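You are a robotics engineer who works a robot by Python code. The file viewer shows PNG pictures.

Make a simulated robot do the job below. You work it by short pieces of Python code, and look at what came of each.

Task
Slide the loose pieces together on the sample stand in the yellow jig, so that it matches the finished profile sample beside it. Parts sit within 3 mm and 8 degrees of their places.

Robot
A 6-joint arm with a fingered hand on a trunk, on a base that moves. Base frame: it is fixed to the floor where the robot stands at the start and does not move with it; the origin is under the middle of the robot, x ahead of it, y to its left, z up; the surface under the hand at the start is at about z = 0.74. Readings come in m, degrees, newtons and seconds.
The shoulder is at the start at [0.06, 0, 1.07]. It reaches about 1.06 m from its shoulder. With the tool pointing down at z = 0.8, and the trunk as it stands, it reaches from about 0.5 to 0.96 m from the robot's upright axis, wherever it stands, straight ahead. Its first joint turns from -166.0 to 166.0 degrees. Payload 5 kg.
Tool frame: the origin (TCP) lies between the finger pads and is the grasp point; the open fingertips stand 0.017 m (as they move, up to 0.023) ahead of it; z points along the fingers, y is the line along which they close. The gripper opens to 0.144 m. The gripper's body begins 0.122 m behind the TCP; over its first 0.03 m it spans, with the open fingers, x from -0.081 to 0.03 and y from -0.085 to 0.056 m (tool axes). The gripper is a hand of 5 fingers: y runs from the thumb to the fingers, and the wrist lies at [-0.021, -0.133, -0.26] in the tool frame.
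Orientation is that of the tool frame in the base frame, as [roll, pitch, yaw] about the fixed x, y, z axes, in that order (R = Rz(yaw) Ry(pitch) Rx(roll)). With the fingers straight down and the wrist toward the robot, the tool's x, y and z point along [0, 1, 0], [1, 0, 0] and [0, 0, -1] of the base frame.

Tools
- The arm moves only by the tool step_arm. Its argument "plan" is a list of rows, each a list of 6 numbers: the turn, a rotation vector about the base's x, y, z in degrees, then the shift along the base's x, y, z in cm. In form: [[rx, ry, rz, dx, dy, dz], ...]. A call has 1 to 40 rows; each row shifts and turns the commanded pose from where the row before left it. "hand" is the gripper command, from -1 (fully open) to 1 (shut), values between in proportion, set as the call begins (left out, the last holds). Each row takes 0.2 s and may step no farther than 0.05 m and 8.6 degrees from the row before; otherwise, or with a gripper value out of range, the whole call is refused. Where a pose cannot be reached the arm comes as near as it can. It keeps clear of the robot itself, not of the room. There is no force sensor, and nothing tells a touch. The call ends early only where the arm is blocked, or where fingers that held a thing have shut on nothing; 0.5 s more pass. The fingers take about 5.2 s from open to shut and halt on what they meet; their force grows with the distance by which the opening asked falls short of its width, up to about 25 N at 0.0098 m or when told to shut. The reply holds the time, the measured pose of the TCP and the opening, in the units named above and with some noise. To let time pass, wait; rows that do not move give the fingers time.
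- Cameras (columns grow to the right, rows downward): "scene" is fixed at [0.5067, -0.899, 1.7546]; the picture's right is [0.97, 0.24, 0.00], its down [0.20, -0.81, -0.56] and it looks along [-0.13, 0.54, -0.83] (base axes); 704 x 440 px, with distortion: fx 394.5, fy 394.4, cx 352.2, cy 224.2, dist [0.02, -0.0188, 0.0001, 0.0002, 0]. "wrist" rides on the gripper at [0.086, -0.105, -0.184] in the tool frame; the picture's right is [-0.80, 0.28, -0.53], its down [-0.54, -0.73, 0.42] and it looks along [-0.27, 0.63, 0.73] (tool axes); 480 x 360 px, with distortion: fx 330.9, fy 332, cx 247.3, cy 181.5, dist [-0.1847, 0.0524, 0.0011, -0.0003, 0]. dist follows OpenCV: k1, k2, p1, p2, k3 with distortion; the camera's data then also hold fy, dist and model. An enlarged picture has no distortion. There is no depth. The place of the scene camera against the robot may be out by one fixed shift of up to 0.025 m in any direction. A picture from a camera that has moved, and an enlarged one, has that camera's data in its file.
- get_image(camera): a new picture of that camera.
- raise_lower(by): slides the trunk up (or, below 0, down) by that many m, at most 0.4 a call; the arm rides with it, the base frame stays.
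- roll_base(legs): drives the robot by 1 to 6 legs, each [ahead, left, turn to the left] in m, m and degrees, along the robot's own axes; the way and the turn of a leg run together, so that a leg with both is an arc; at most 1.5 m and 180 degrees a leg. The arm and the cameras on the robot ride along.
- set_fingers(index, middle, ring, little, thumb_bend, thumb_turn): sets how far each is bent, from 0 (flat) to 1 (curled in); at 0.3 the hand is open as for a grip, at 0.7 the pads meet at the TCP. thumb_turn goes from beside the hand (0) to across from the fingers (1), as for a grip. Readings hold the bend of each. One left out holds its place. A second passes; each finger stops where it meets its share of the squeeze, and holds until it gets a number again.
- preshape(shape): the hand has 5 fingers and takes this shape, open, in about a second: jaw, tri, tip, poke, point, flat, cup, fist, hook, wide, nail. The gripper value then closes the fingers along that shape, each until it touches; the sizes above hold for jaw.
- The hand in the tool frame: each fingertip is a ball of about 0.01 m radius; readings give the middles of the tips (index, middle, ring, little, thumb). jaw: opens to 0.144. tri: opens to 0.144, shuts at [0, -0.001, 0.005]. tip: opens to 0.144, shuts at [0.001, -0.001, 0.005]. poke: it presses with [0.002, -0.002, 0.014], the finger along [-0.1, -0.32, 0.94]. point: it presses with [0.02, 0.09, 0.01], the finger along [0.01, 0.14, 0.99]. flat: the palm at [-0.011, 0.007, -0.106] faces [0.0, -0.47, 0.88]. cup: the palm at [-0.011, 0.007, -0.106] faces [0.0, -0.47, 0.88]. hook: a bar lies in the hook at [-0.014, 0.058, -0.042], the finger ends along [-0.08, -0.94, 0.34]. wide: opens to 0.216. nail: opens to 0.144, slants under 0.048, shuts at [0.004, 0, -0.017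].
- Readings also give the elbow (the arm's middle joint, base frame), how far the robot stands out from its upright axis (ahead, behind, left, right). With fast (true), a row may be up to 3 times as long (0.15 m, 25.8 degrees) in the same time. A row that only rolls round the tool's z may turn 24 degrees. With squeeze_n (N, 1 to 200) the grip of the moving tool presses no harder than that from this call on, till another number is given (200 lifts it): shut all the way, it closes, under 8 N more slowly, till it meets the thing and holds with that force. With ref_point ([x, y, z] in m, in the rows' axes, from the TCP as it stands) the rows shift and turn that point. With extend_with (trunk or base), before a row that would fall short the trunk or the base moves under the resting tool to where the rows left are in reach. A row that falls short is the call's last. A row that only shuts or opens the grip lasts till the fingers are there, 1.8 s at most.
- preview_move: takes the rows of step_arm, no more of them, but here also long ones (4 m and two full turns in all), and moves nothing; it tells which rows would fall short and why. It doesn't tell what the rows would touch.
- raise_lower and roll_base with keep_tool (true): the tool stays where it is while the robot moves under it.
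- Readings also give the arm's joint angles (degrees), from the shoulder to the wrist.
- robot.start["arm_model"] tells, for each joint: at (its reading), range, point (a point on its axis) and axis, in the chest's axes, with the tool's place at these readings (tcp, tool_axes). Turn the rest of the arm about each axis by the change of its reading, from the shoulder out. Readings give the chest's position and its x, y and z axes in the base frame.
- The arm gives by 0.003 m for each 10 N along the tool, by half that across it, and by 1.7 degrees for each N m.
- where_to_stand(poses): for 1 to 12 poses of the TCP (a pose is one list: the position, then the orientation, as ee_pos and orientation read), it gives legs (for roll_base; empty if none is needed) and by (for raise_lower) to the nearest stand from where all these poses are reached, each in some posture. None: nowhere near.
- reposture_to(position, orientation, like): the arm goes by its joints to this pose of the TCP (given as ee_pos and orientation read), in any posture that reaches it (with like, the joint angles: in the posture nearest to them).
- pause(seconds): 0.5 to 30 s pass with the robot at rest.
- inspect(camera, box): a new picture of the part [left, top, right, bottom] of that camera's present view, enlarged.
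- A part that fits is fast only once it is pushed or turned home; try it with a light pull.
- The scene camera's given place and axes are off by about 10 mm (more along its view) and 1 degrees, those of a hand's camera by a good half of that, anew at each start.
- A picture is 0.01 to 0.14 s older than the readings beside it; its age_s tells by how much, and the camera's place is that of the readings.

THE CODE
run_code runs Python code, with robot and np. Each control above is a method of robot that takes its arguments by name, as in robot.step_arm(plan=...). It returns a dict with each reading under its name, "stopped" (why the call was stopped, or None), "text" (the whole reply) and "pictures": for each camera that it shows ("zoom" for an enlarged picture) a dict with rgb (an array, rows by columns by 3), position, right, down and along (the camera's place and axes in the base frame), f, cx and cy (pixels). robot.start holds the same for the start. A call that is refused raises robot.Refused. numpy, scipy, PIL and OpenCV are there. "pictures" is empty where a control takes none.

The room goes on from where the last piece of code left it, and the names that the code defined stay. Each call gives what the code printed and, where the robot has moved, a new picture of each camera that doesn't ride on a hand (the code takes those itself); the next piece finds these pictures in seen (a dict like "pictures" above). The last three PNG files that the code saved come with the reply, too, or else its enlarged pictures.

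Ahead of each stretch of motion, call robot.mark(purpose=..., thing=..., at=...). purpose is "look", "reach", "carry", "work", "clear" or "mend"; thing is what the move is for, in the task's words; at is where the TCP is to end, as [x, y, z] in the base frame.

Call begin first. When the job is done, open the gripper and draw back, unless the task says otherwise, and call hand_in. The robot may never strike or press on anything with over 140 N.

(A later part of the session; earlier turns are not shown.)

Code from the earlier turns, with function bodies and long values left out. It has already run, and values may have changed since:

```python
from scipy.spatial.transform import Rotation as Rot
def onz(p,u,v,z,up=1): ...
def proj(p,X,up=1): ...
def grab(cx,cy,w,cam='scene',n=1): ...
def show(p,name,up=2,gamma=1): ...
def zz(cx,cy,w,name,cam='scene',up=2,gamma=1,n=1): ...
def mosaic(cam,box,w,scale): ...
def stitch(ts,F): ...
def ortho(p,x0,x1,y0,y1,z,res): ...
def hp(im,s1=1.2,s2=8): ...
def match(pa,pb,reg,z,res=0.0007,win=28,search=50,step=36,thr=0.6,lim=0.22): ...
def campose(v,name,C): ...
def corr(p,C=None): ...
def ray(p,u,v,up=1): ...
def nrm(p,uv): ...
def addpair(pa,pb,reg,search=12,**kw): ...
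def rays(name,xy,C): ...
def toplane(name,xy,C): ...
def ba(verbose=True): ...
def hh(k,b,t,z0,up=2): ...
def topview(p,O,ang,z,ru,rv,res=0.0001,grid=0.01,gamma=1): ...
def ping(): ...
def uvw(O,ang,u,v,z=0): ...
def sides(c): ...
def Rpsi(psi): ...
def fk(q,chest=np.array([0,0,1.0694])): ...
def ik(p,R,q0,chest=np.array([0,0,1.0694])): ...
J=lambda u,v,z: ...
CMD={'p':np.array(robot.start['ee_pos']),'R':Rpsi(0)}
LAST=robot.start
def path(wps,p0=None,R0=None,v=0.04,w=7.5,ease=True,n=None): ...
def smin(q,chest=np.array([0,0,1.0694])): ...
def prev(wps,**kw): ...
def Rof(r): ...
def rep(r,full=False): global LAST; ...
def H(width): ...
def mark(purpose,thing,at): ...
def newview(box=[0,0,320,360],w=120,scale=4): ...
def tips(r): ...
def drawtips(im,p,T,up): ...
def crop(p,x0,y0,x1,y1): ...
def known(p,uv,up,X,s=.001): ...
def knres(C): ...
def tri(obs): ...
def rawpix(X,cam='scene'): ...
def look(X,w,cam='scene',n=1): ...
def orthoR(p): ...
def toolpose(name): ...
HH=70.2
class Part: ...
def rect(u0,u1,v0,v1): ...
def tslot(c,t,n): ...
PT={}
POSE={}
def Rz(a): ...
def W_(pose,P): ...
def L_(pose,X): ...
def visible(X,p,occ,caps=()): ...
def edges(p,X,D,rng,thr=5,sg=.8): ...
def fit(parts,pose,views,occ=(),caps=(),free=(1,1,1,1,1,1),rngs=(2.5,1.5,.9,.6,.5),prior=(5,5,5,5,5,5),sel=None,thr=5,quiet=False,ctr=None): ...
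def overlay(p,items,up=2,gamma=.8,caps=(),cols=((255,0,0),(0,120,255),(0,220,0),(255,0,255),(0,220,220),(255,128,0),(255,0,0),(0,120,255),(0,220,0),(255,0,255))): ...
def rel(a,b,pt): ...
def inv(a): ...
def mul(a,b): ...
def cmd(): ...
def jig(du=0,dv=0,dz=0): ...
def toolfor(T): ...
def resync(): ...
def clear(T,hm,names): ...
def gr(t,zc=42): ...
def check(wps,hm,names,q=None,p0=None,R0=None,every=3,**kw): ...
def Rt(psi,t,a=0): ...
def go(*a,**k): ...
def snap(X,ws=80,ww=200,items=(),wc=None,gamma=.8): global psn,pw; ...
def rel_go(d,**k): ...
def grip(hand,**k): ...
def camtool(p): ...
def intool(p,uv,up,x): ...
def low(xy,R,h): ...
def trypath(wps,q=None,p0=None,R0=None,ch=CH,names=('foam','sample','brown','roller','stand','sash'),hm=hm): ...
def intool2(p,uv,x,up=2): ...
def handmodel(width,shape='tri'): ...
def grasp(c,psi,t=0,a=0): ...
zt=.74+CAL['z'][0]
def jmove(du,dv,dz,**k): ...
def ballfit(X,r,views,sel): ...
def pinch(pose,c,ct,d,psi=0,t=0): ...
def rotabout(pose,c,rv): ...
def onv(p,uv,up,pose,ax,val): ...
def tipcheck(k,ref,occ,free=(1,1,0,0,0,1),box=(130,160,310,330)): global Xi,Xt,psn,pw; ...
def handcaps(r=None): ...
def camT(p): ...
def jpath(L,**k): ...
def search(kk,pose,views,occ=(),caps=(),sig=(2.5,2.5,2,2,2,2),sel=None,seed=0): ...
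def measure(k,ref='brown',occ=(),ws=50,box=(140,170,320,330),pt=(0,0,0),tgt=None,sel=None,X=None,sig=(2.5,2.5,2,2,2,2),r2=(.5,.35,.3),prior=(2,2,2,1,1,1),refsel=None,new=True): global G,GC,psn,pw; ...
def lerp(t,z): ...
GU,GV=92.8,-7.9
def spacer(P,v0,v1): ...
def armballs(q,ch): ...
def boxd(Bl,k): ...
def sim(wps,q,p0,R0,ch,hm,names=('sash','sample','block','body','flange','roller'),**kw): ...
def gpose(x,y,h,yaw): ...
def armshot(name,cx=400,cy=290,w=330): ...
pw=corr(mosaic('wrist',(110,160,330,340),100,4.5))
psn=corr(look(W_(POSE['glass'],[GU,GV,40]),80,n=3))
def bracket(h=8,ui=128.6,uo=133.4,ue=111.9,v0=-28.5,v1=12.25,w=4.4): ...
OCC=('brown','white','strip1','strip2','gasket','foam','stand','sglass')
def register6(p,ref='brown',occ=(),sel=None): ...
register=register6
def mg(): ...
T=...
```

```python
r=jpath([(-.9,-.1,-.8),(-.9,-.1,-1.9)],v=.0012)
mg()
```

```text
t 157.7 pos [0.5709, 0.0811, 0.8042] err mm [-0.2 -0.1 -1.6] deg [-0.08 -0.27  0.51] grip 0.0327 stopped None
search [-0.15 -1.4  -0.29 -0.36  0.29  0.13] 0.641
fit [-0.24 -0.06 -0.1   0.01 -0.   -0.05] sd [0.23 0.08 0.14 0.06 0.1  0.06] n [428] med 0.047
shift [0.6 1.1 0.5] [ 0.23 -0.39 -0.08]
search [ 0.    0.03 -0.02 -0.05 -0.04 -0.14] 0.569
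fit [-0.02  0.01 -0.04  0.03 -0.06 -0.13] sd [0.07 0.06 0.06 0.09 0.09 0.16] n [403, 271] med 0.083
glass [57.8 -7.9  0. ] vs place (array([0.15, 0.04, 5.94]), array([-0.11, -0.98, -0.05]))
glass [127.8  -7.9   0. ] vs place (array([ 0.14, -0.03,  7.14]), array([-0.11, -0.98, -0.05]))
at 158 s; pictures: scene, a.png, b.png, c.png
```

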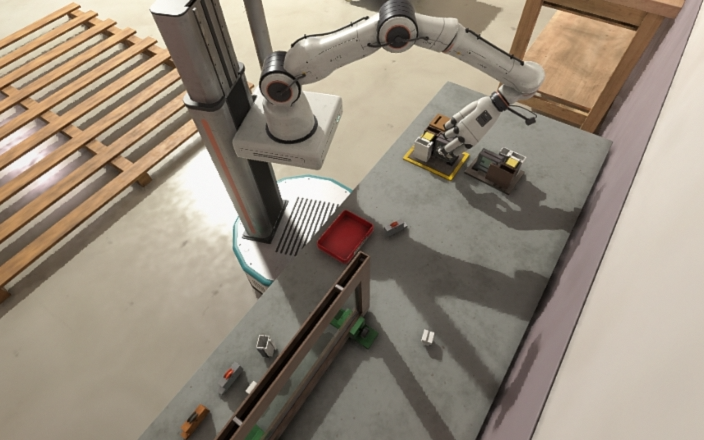

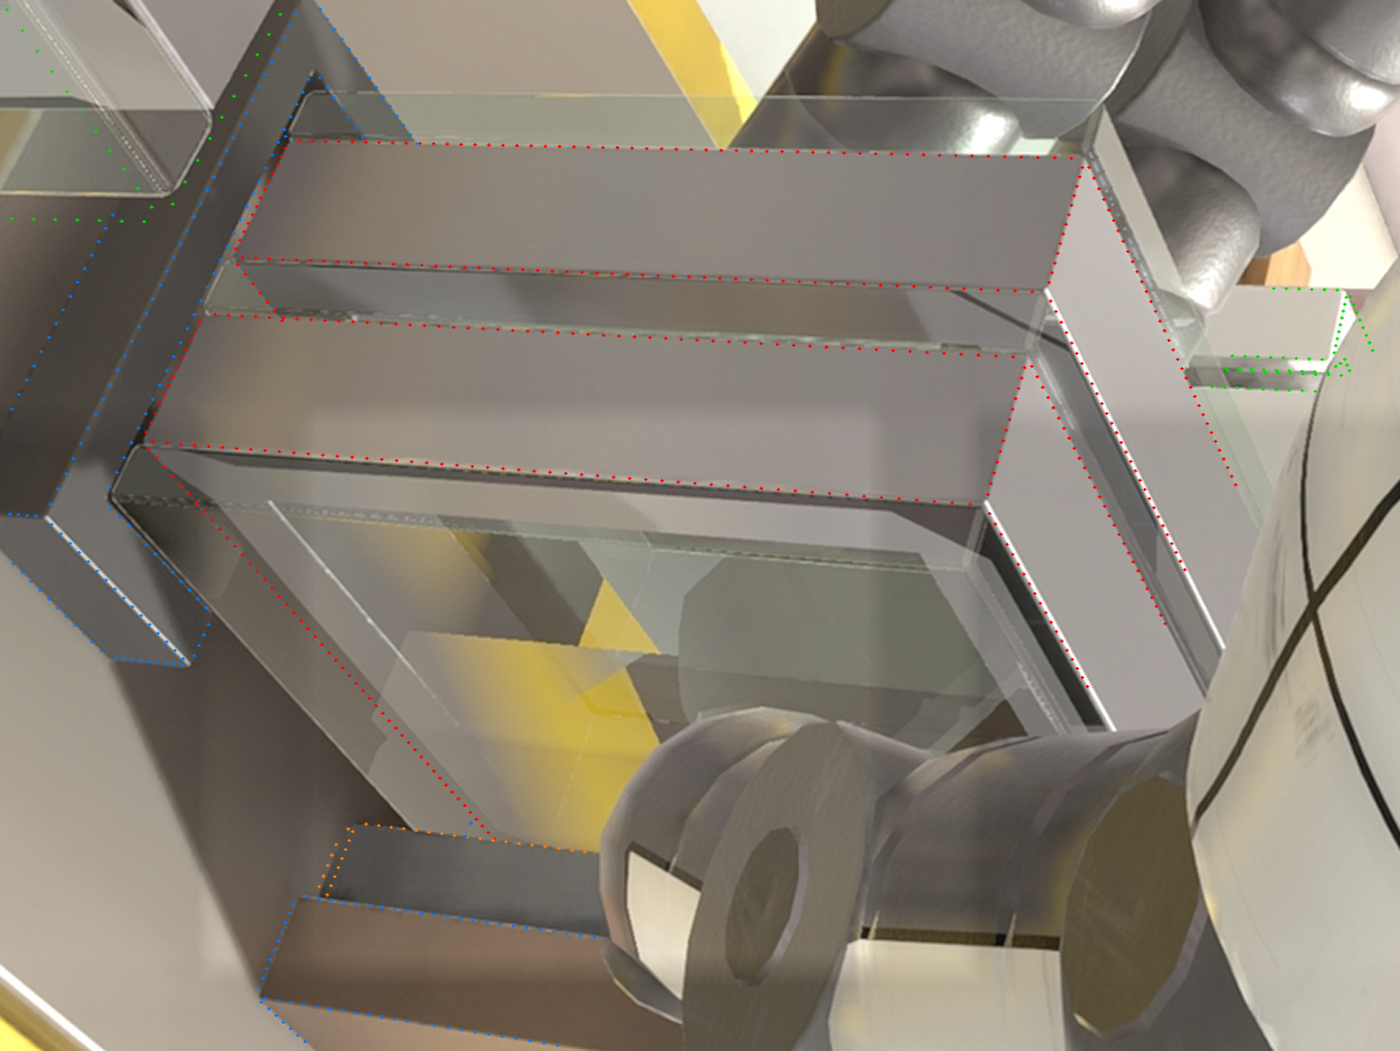

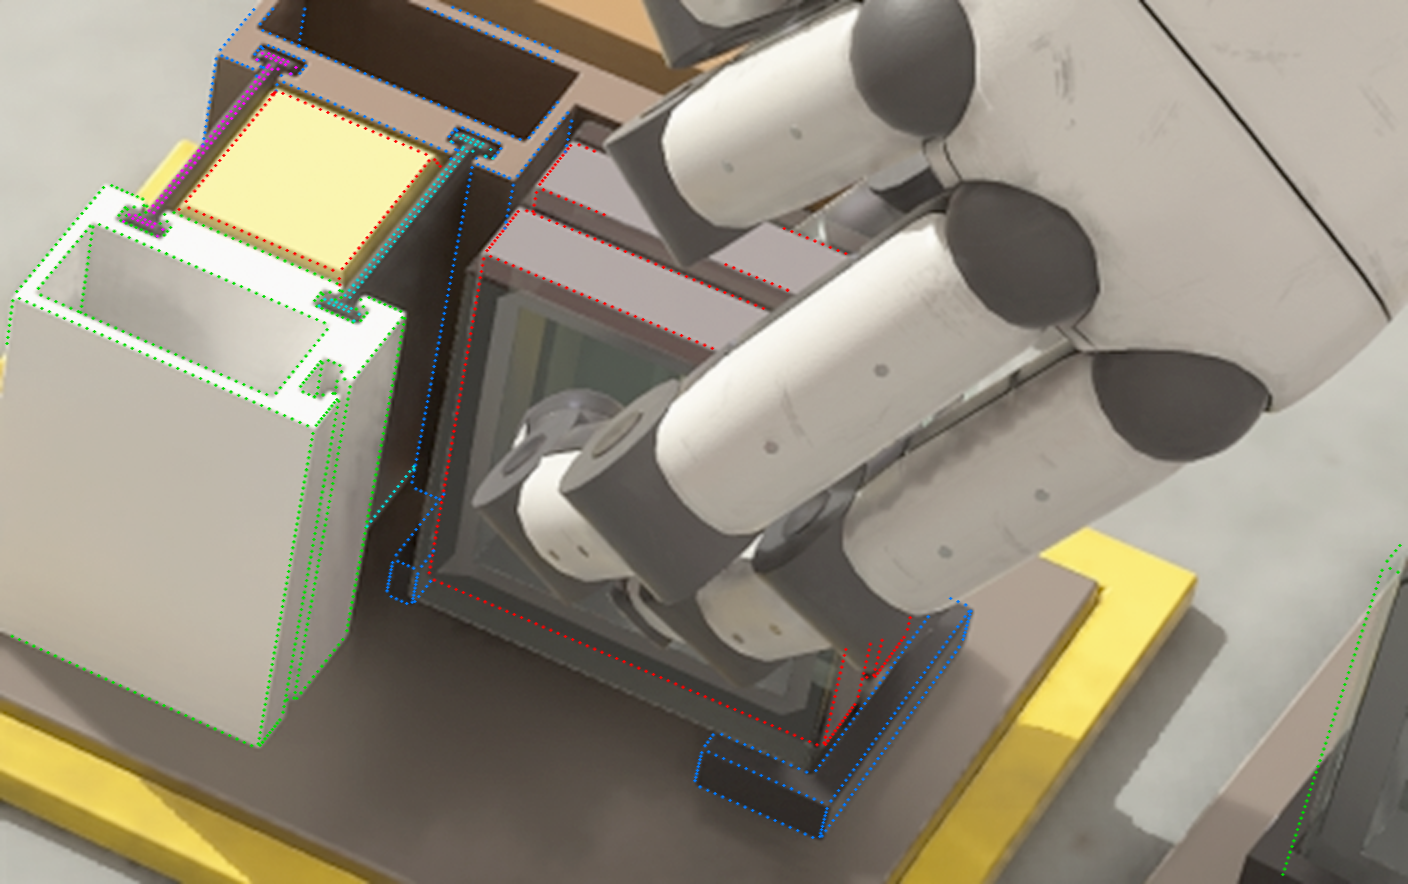

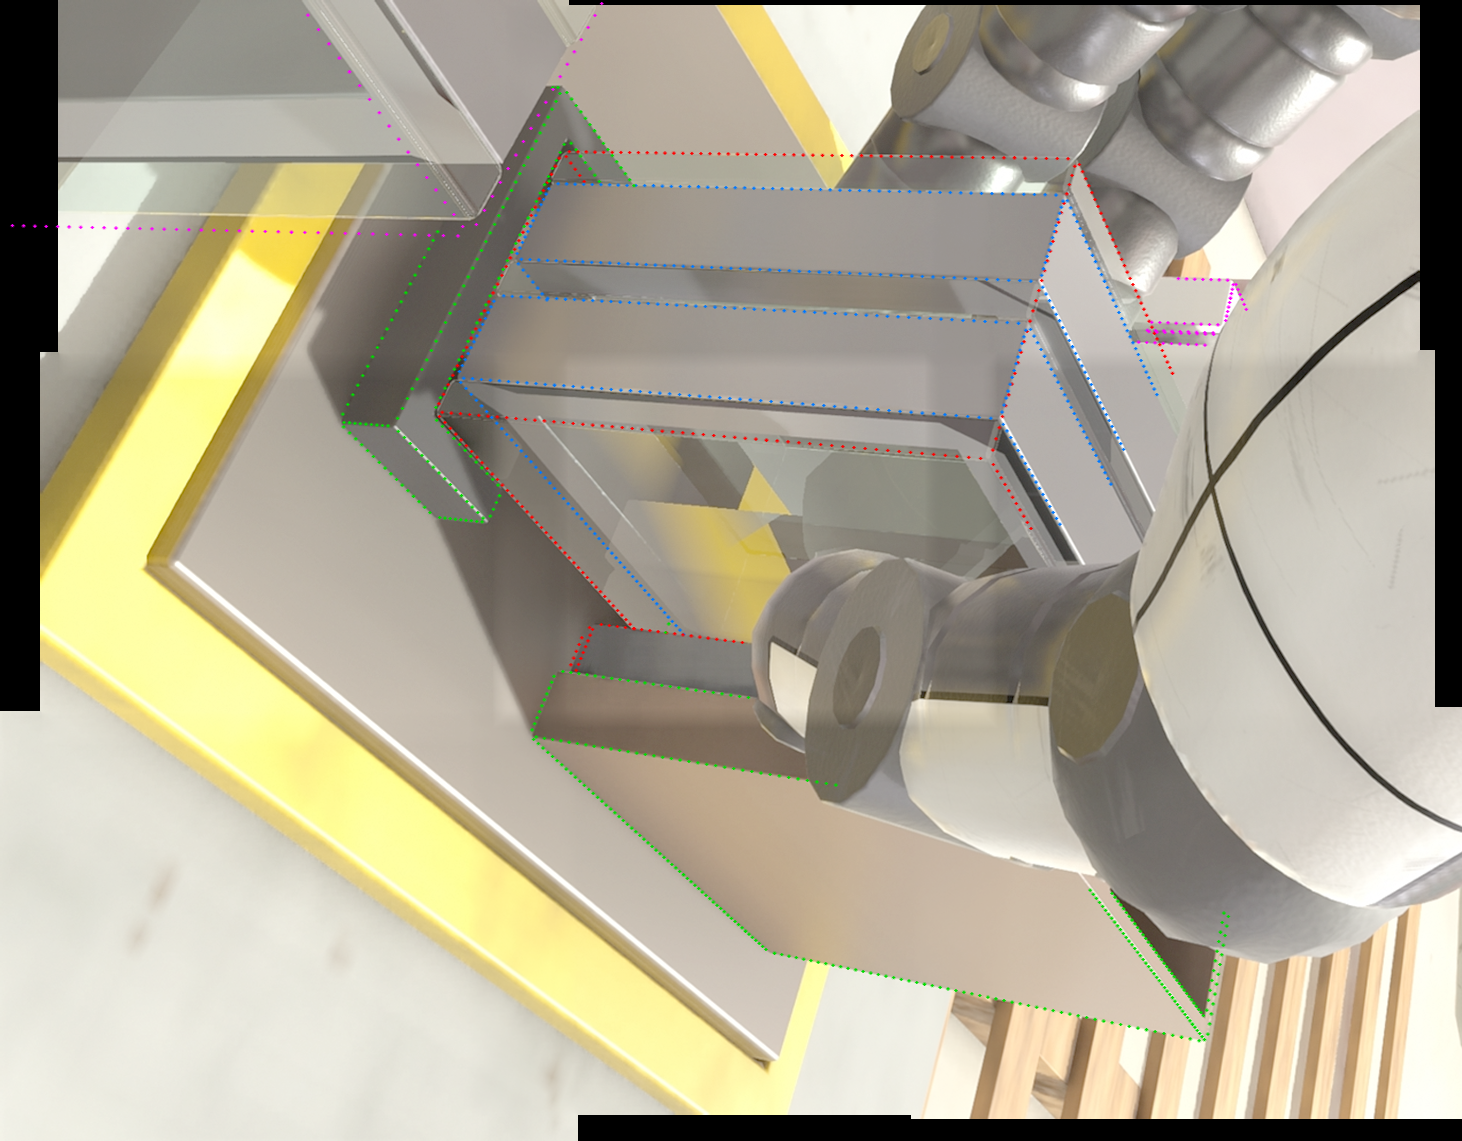

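```python
r=jpath([(0.1,.3,-6.2)],v=.0016)
mg()
```

```text
t 159.1 pos [0.5705, 0.0817, 0.7998] err mm [-0.8  0.2  0.2] deg [-0.08 -0.27  0.51] grip 0.0327 stopped None
search [-1.58 -2.71  0.41 -0.25  0.14  0.  ] 0.637
fit [-0.36 -0.06 -0.08 -0.02  0.1  -0.02] sd [0.29 0.1  0.16 0.06 0.11 0.06] n [365] med 0.041
shift [ 2.7  1.9 -0.2] [ 0.16 -0.32  0.02]
search [-0.47 -0.17 -0.15  0.1   0.08  0.04] 0.585
fit [-0.02  0.01  0.02 -0.01  0.03  0.06] sd [0.08 0.06 0.07 0.09 0.09 0.14] n [345, 245] med 0.079
glass [57.8 -7.9  0. ] vs place (array([ 0.36, -0.21,  1.17]), array([-0.03, -0.87,  0.03]))
glass [127.8  -7.9   0. ] vs place (array([ 0.35, -0.17,  2.22]), array([-0.03, -0.87,  0.03]))
at 159 s; pictures: scene, a.png, b.png, c.png
```

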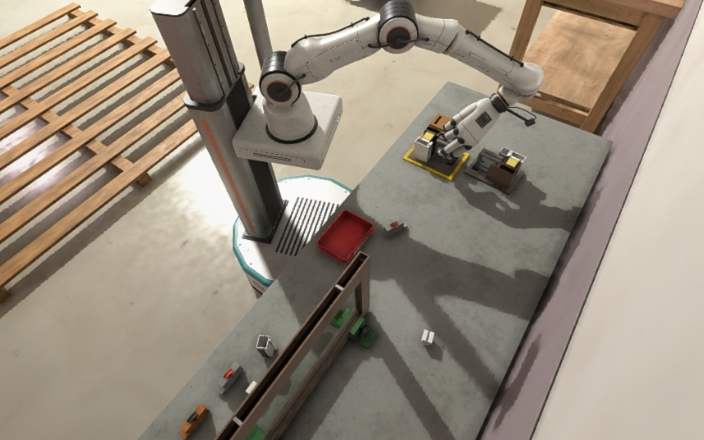

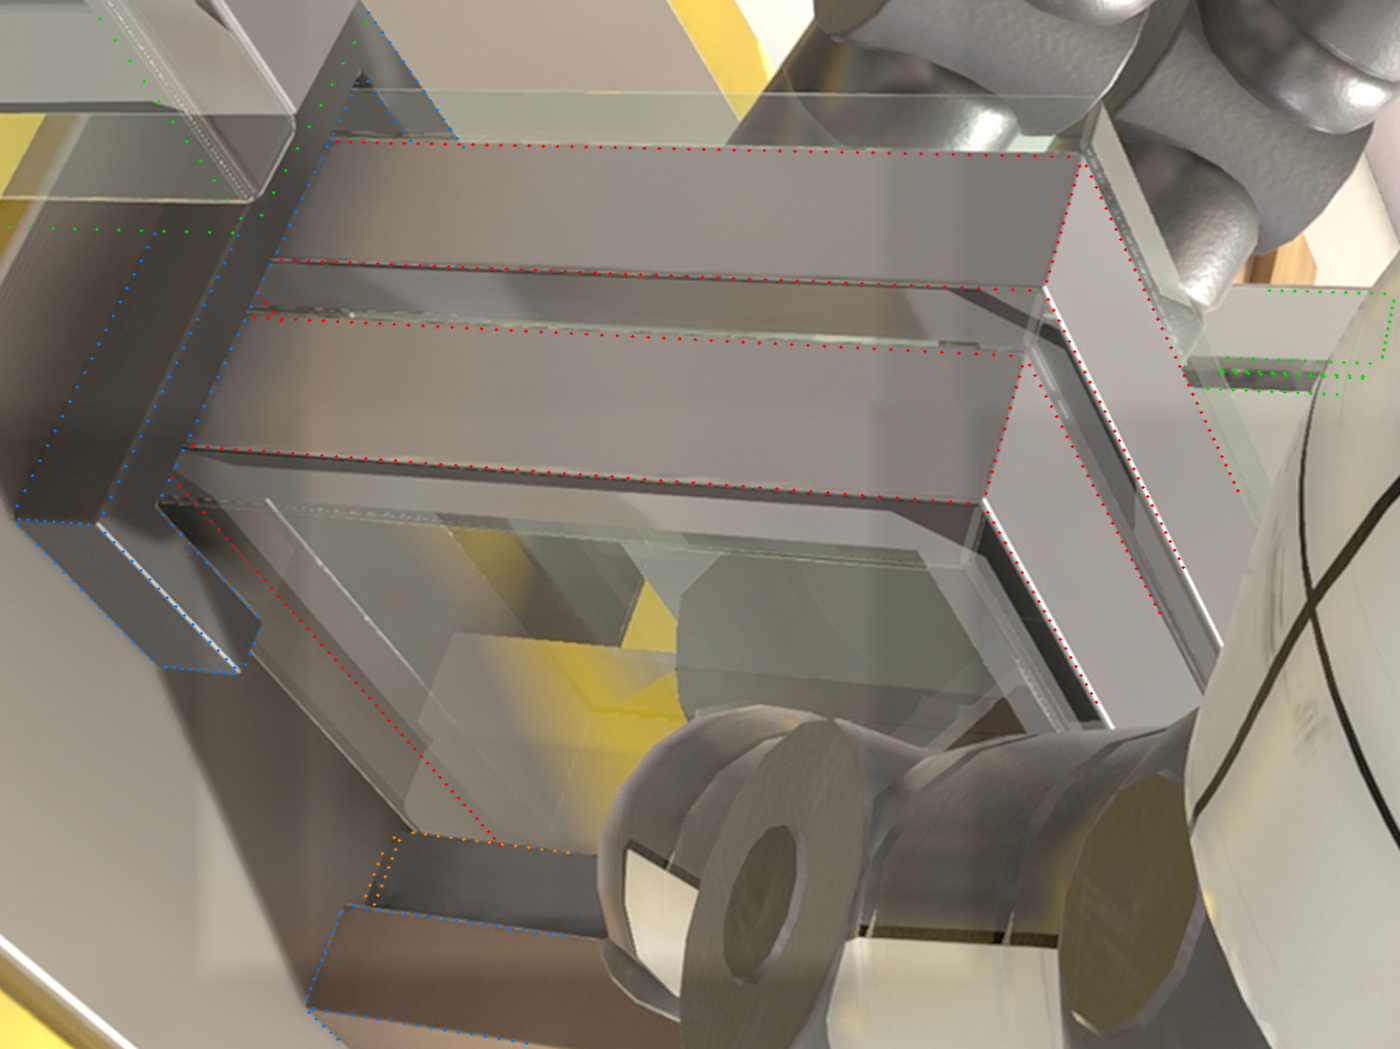

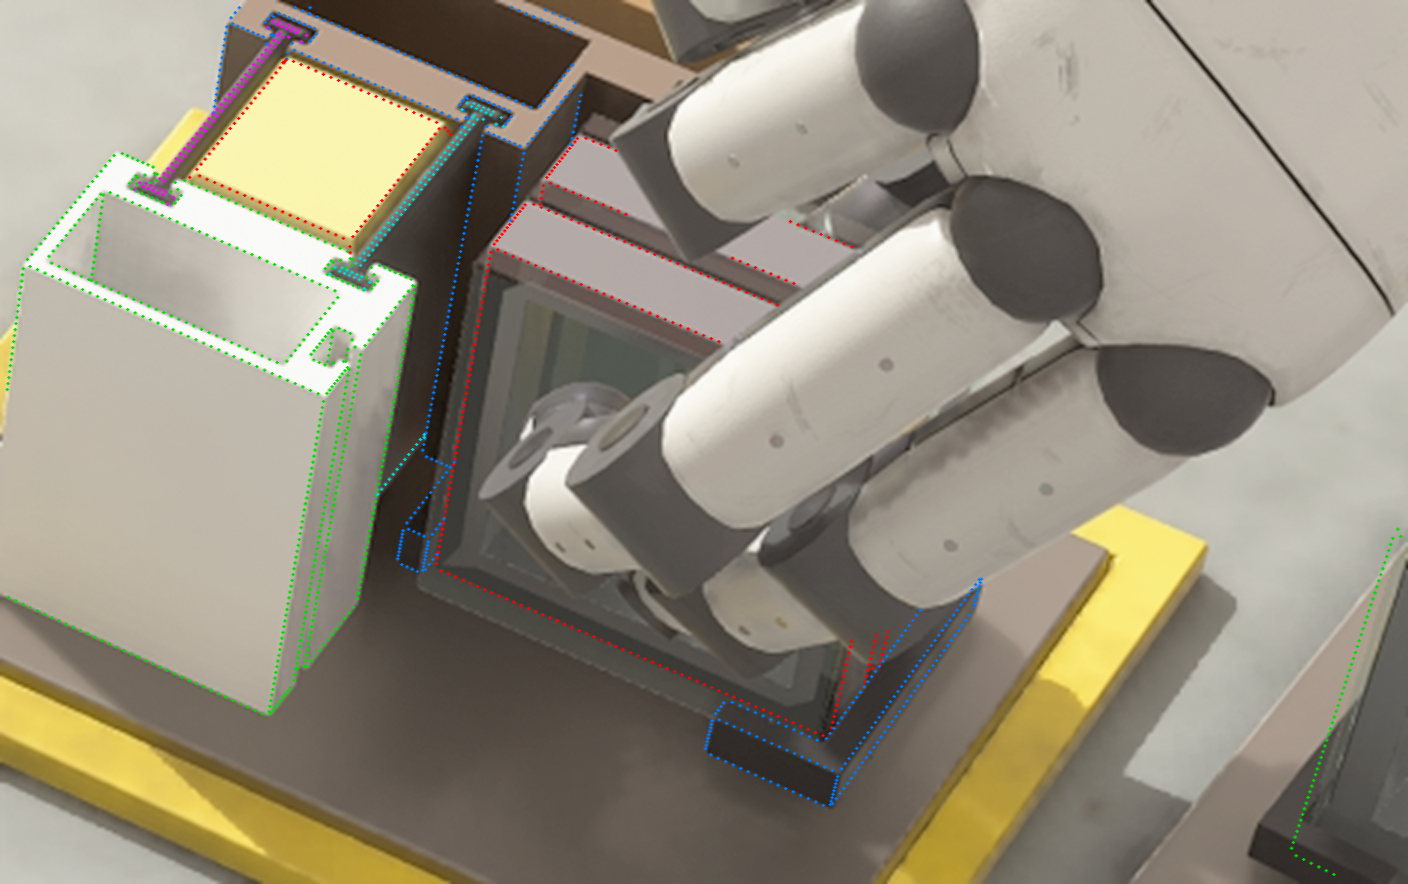

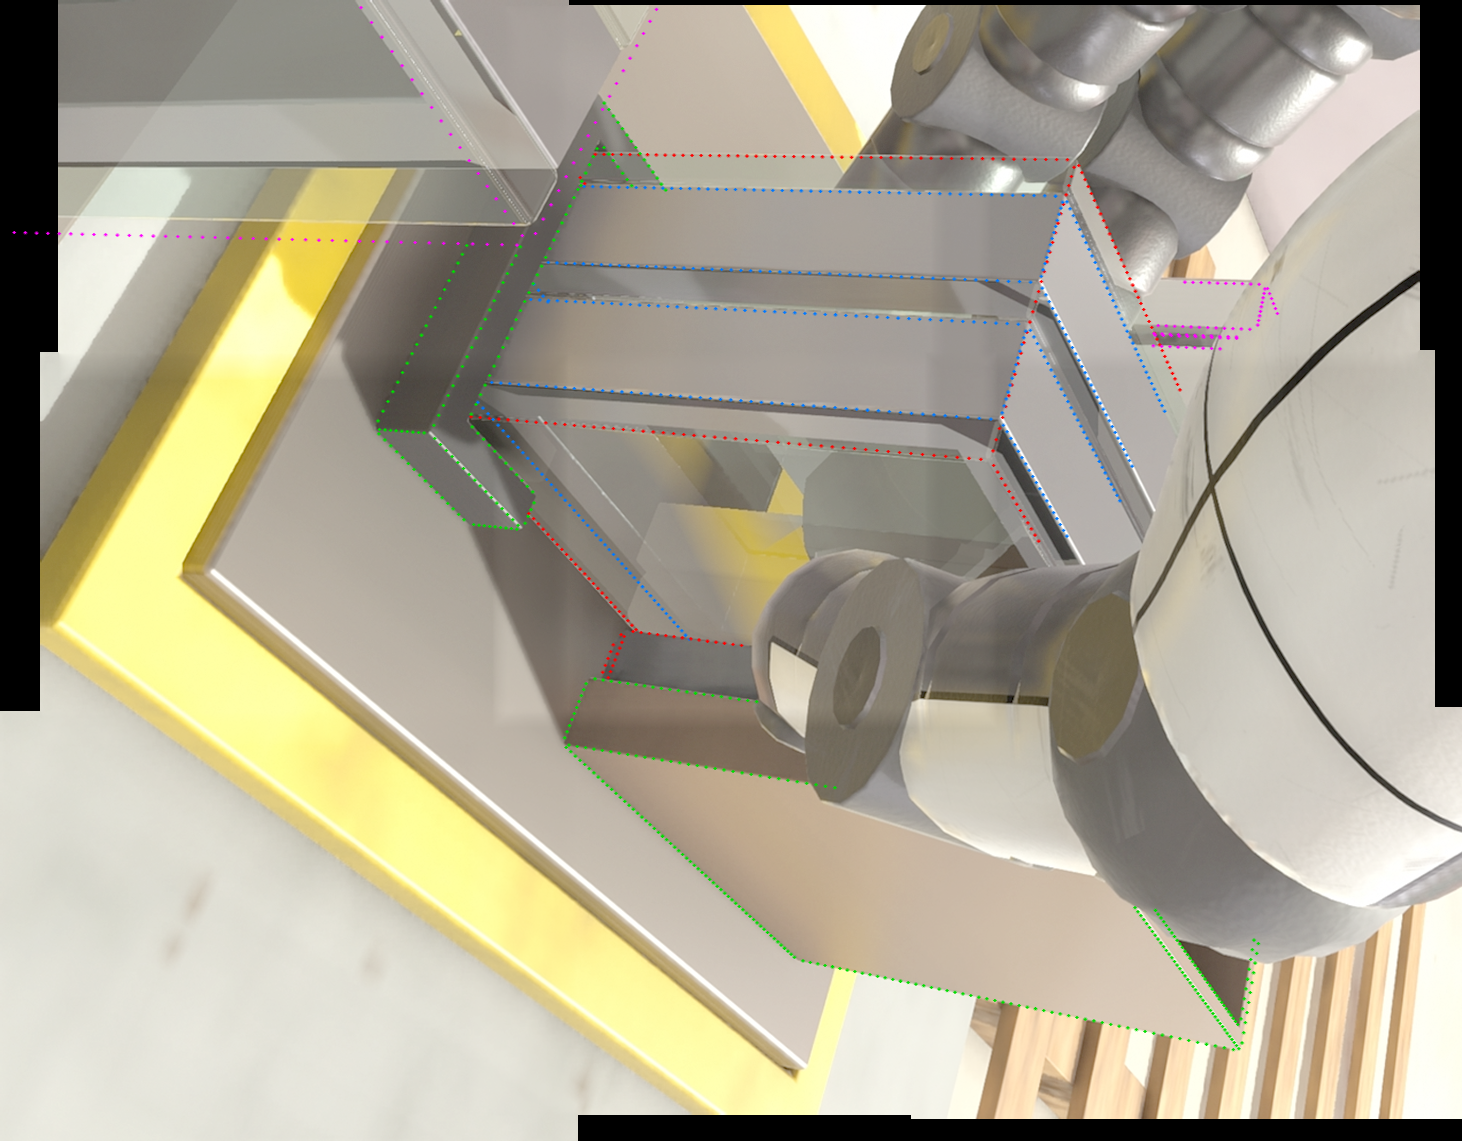

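```python
r=jpath([(-.1,.45,-1.5)],v=.0016)
measure('glass','brown stand',OCC,ws=65,box=(110,180,330,355),pt=[(GU-35,GV,0),(GU+35,GV,0)],sig=(1,1,1,1,1,1))
d=rel(POSE['glass'],jig(),np.array([69.,GV,0]))[0]
if d[2]<1.1 and d[1]>-.3:
    mark('clear','glass unit',CMD['p']-CMD['R'][:,2]*.07)
    r=grip(H(.056))
    G=mul(inv(cmd()),jig()); GC=None
    mg()
```

```text
t 159.6 pos [0.5703, 0.083, 0.7975] err mm [-1.1  1.1 -0.6] deg [-0.12 -0.15  0.67] grip 0.0327 stopped None
search [-0.75 -1.82  0.18 -0.34  0.38  0.08] 0.642
fit [-0.34 -0.13 -0.19  0.    0.01 -0.05] sd [0.28 0.1  0.16 0.07 0.11 0.07] n [372] med 0.039
shift [1.5 1.4 0.2] [ 0.18 -0.48 -0.03]
search [0.31 0.19 0.29 0.13 0.39 0.08] 0.598
fit [-0.08  0.   -0.08  0.02 -0.01 -0.01] sd [0.09 0.06 0.06 0.08 0.08 0.12] n [356, 239] med 0.077
glass [57.8 -7.9  0. ] vs place (array([-0.11,  0.45,  0.07]), array([ 0.17, -0.56,  0.13]))
glass [127.8  -7.9   0. ] vs place (array([-0.11,  0.61,  0.76]), array([ 0.17, -0.56,  0.13]))
t 161.3 pos [0.5705, 0.0832, 0.797] err mm [-0.9  1.3 -1.1] deg [-0.01 -0.3   0.65] grip 0.0556 stopped None
[[0.013, 0.0378, 0.0066], [-0.0119, 0.038, 0.0058], [-0.0348, -0.0097, -0.0791], [-0.052, -0.0113, -0.0875], [-0.0002, -0.0401, 0.0036]] [0.54, 0.54, 0.95, 0.96, 0.54, 1.0]
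search [-1.22 -2.14 -0.23 -0.32  0.28  0.07] 0.57
fit [ 0.05  0.02  0.09 -0.03  0.01  0.  ] sd [0.29 0.1  0.16 0.08 0.12 0.09] n [285] med 0.039
shift [1.7 1.4 0.3] [ 0.23 -0.4  -0.07]
search [-0.16  0.52  0.25  0.2  -0.26  0.2 ] 0.602
fit [-0.09 -0.03 -0.04 -0.    0.02  0.06] sd [0.09 0.07 0.06 0.09 0.1  0.13] n [360, 174] med 0.077
glass [57.8 -7.9  0. ] vs place (array([-0.1 ,  0.45,  0.05]), array([ 0.2 , -0.25,  0.26]))
glass [127.8  -7.9   0. ] vs place (array([-0.1 ,  0.76,  0.36]), array([ 0.2 , -0.25,  0.26]))
at 161 s; pictures: scene, a.png, b.png, c.png
```

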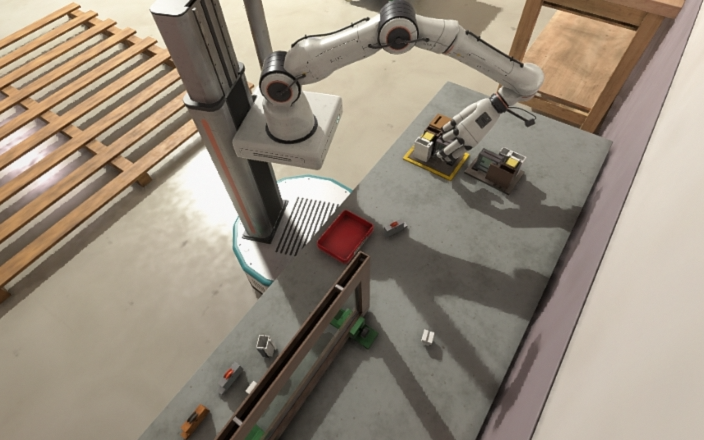

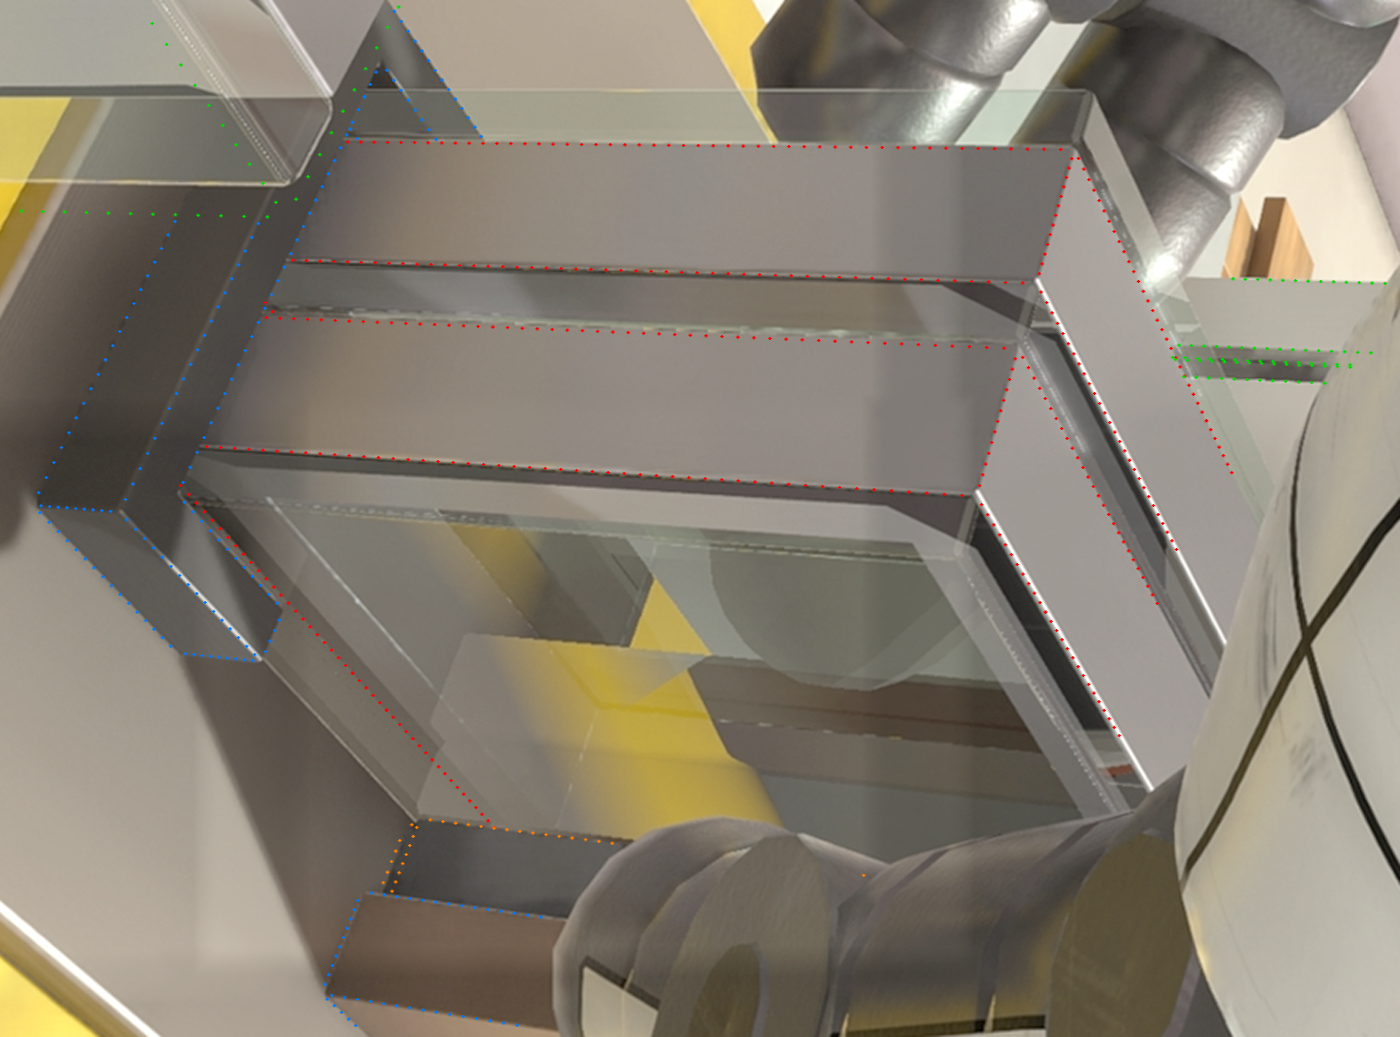

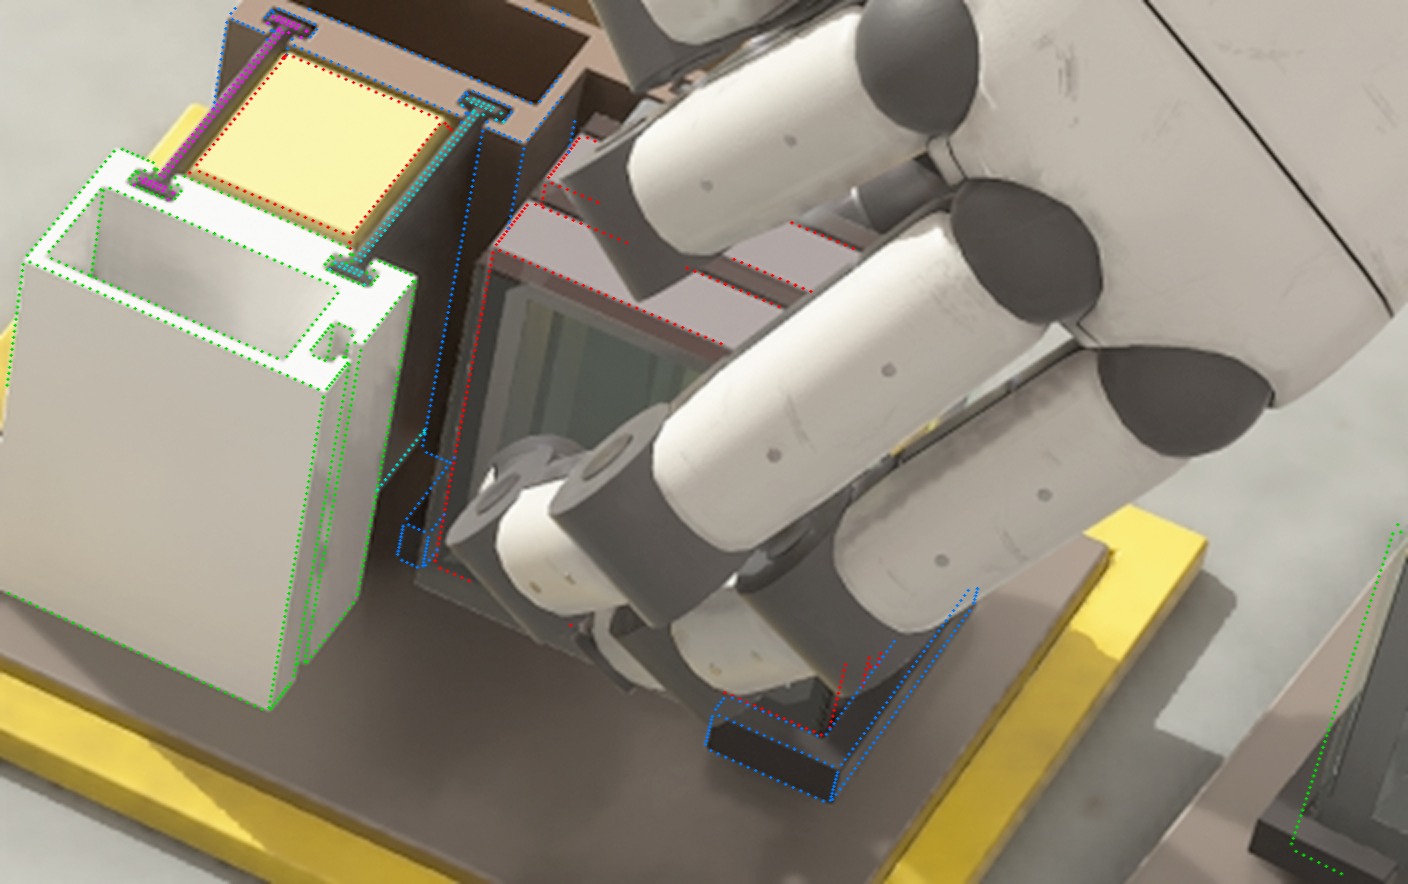

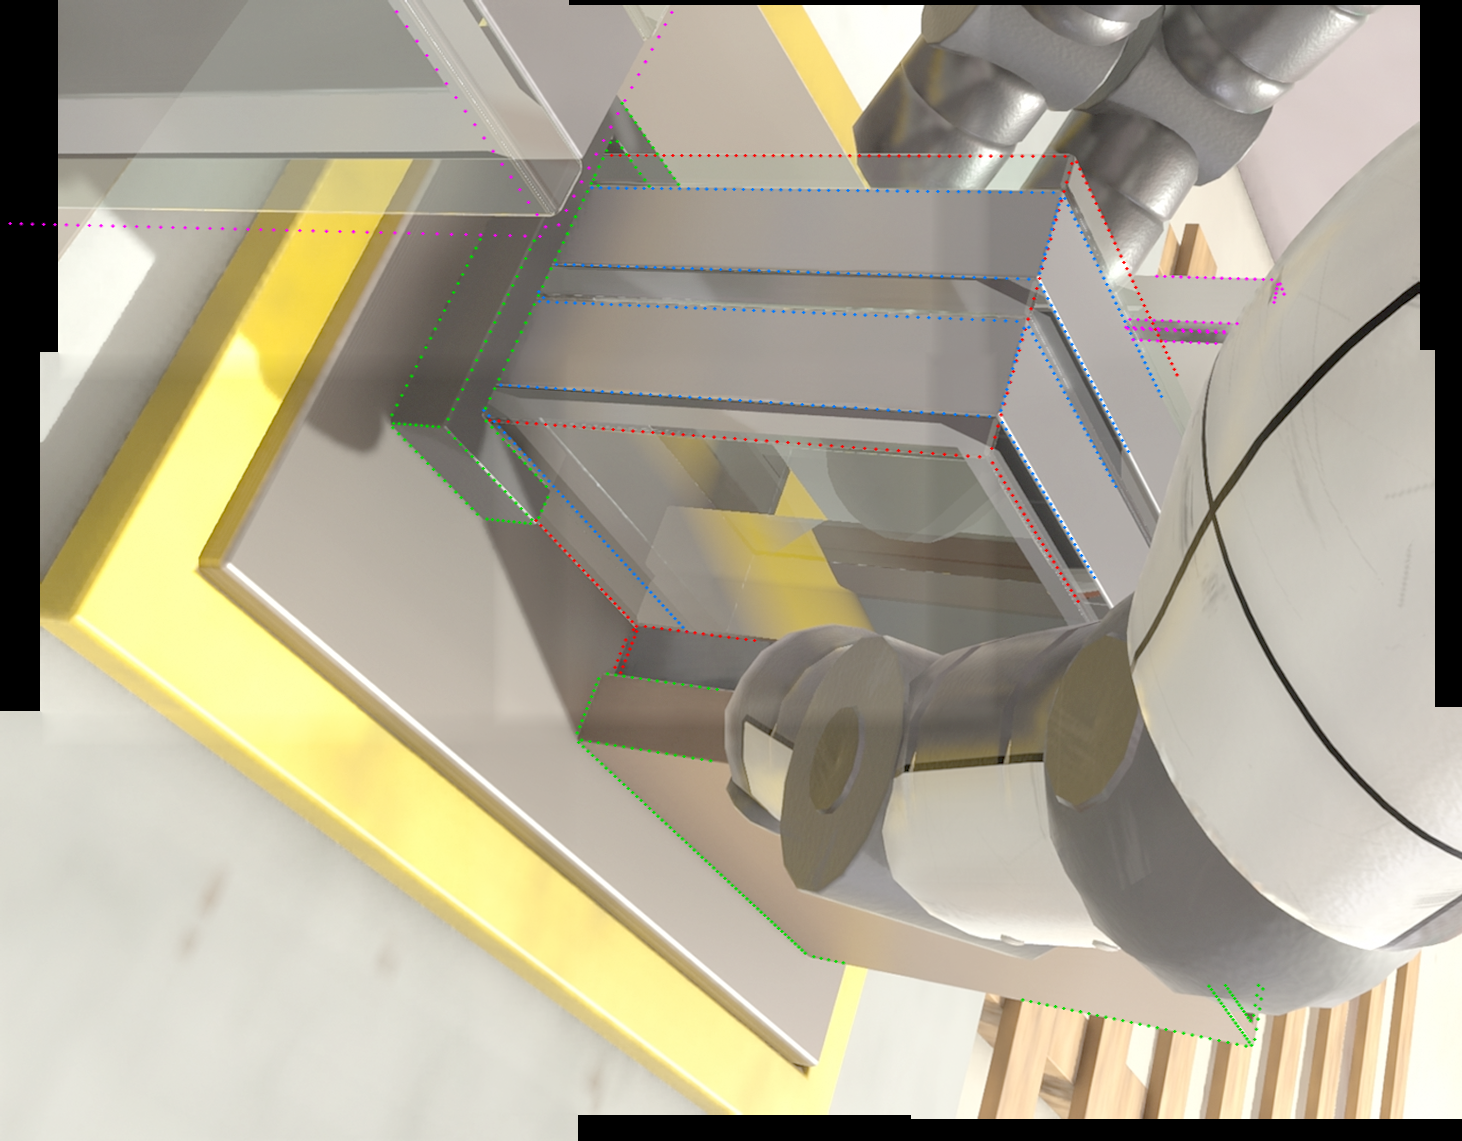

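```python
POSE['glass']=rotabout(jig(-.1,.55),(GU,GV,0),[0,0,.25])
pbd=corr(look([.215,-.67,.775],60,n=6))
A=[onz(pbd,*c,zt+HH*1e-3,2) for c in[(458,195),(693,216),(628,512),(388,488)]]; sides(A); c0=np.mean(A,0); print(c0)
Rb=Rz(187.5); POSE['bead']=(np.array([c0[0],c0[1],zt])-Rb@[.065,-.0476,0],Rb)
show(topview(pbd,POSE['bead'][0],187.5,zt+HH*1e-3,(.035,.085),(-.07,-.02),res=.00005,grid=.005,gamma=.8),'a.png',1)
show(topview(pbd,POSE['bead'][0],187.5,zt,(.04,.1),(-.07,-.01),res=.00006,grid=.005,gamma=.8),'b.png',1)
psb=corr(look(W_(POSE['sample'],[60,-45,65]),59,n=6))
show(topview(psb,POSE['sample'][0],np.degrees(np.arctan2(*POSE['sample'][1][1::-1,0])),POSE['sample'][0][2]+HH*1e-3,(.035,.085),(-.07,-.02),res=.00005,grid=.005,gamma=1.2),'c.png',1)
print(np.unique(np.array(PT['gasket'].E).reshape(-1,3),axis=0).tolist())
```

```text
25.2 8.2   30.8 -81.9   25.3 -172.3   30.6 97.8
[ 0.2061 -0.6732  0.81  ]
[[61.8, 12.0, 1.8], [61.8, 12.0, 68.4], [61.8, 19.4, 1.8], [61.8, 19.4, 68.4], [62.699999999999996, 12.9, 0.0], [62.699999999999996, 12.9, 70.2], [62.699999999999996, 18.5, 0.0], [62.699999999999996, 18.5, 70.2], [65.4, 22.65, 1.8], [65.4, 22.65, 68.4], [65.4, 25.25, 1.8], [65.4, 25.25, 68.4], [66.30000000000001, 23.549999999999997, 0.0], [66.30000000000001, 23.549999999999997, 70.2], [66.30000000000001, 24.35, 0.0], [66.30000000000001, 24.35, 70.2], [67.6, 18.6, 1.8], [67.6, 18.6, 68.4], [67.6, 23.4, 1.8], [67.6, 23.4, 68.4], [68.39999999999999, 19.400000000000002, 0.0], [68.39999999999999, 19.400000000000002, 70.2], [68.39999999999999, 22.599999999999998, 0.0], [68.39999999999999, 22.599999999999998, 70.2], [69.2, 19.400000000000002, 0.0], [69.2, 19.400000000000002, 70.2], [69.2, 22.599999999999998, 0.0], [69.2, 22.599999999999998, 70.2], [70.0, 18.6, 1.8], [70.0, 18.6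, 68.4], [70.0, 23.4, 1.8], [70.0, 23.4, 68.4], [71.3, 23.549999999999997, 0.0], [71.3, 23.549999999999997, 70.2], [71.3, 24.35, 0.0], [71.3, 24.35, 70.2], [72.2, 22.65, 1.8], [72.2, 22.65, 68.4], [72.2, 25.25, 1.8], [72.2, 25.25, 68.4], [74.89999999999999, 12.9, 0.0], [74.89999999999999, 12.9, 70.2], [74.89999999999999, 18.5, 0.0], [74.89999999999999, 18.5, 70.2], [75.8, 12.0, 1.8], [75.8, 12.0, 68.4], [75.8, 19.4, 1.8], [75.8, 19.4, 68.4]]
at 161 s; pictures: a.png, b.png, c.png
```

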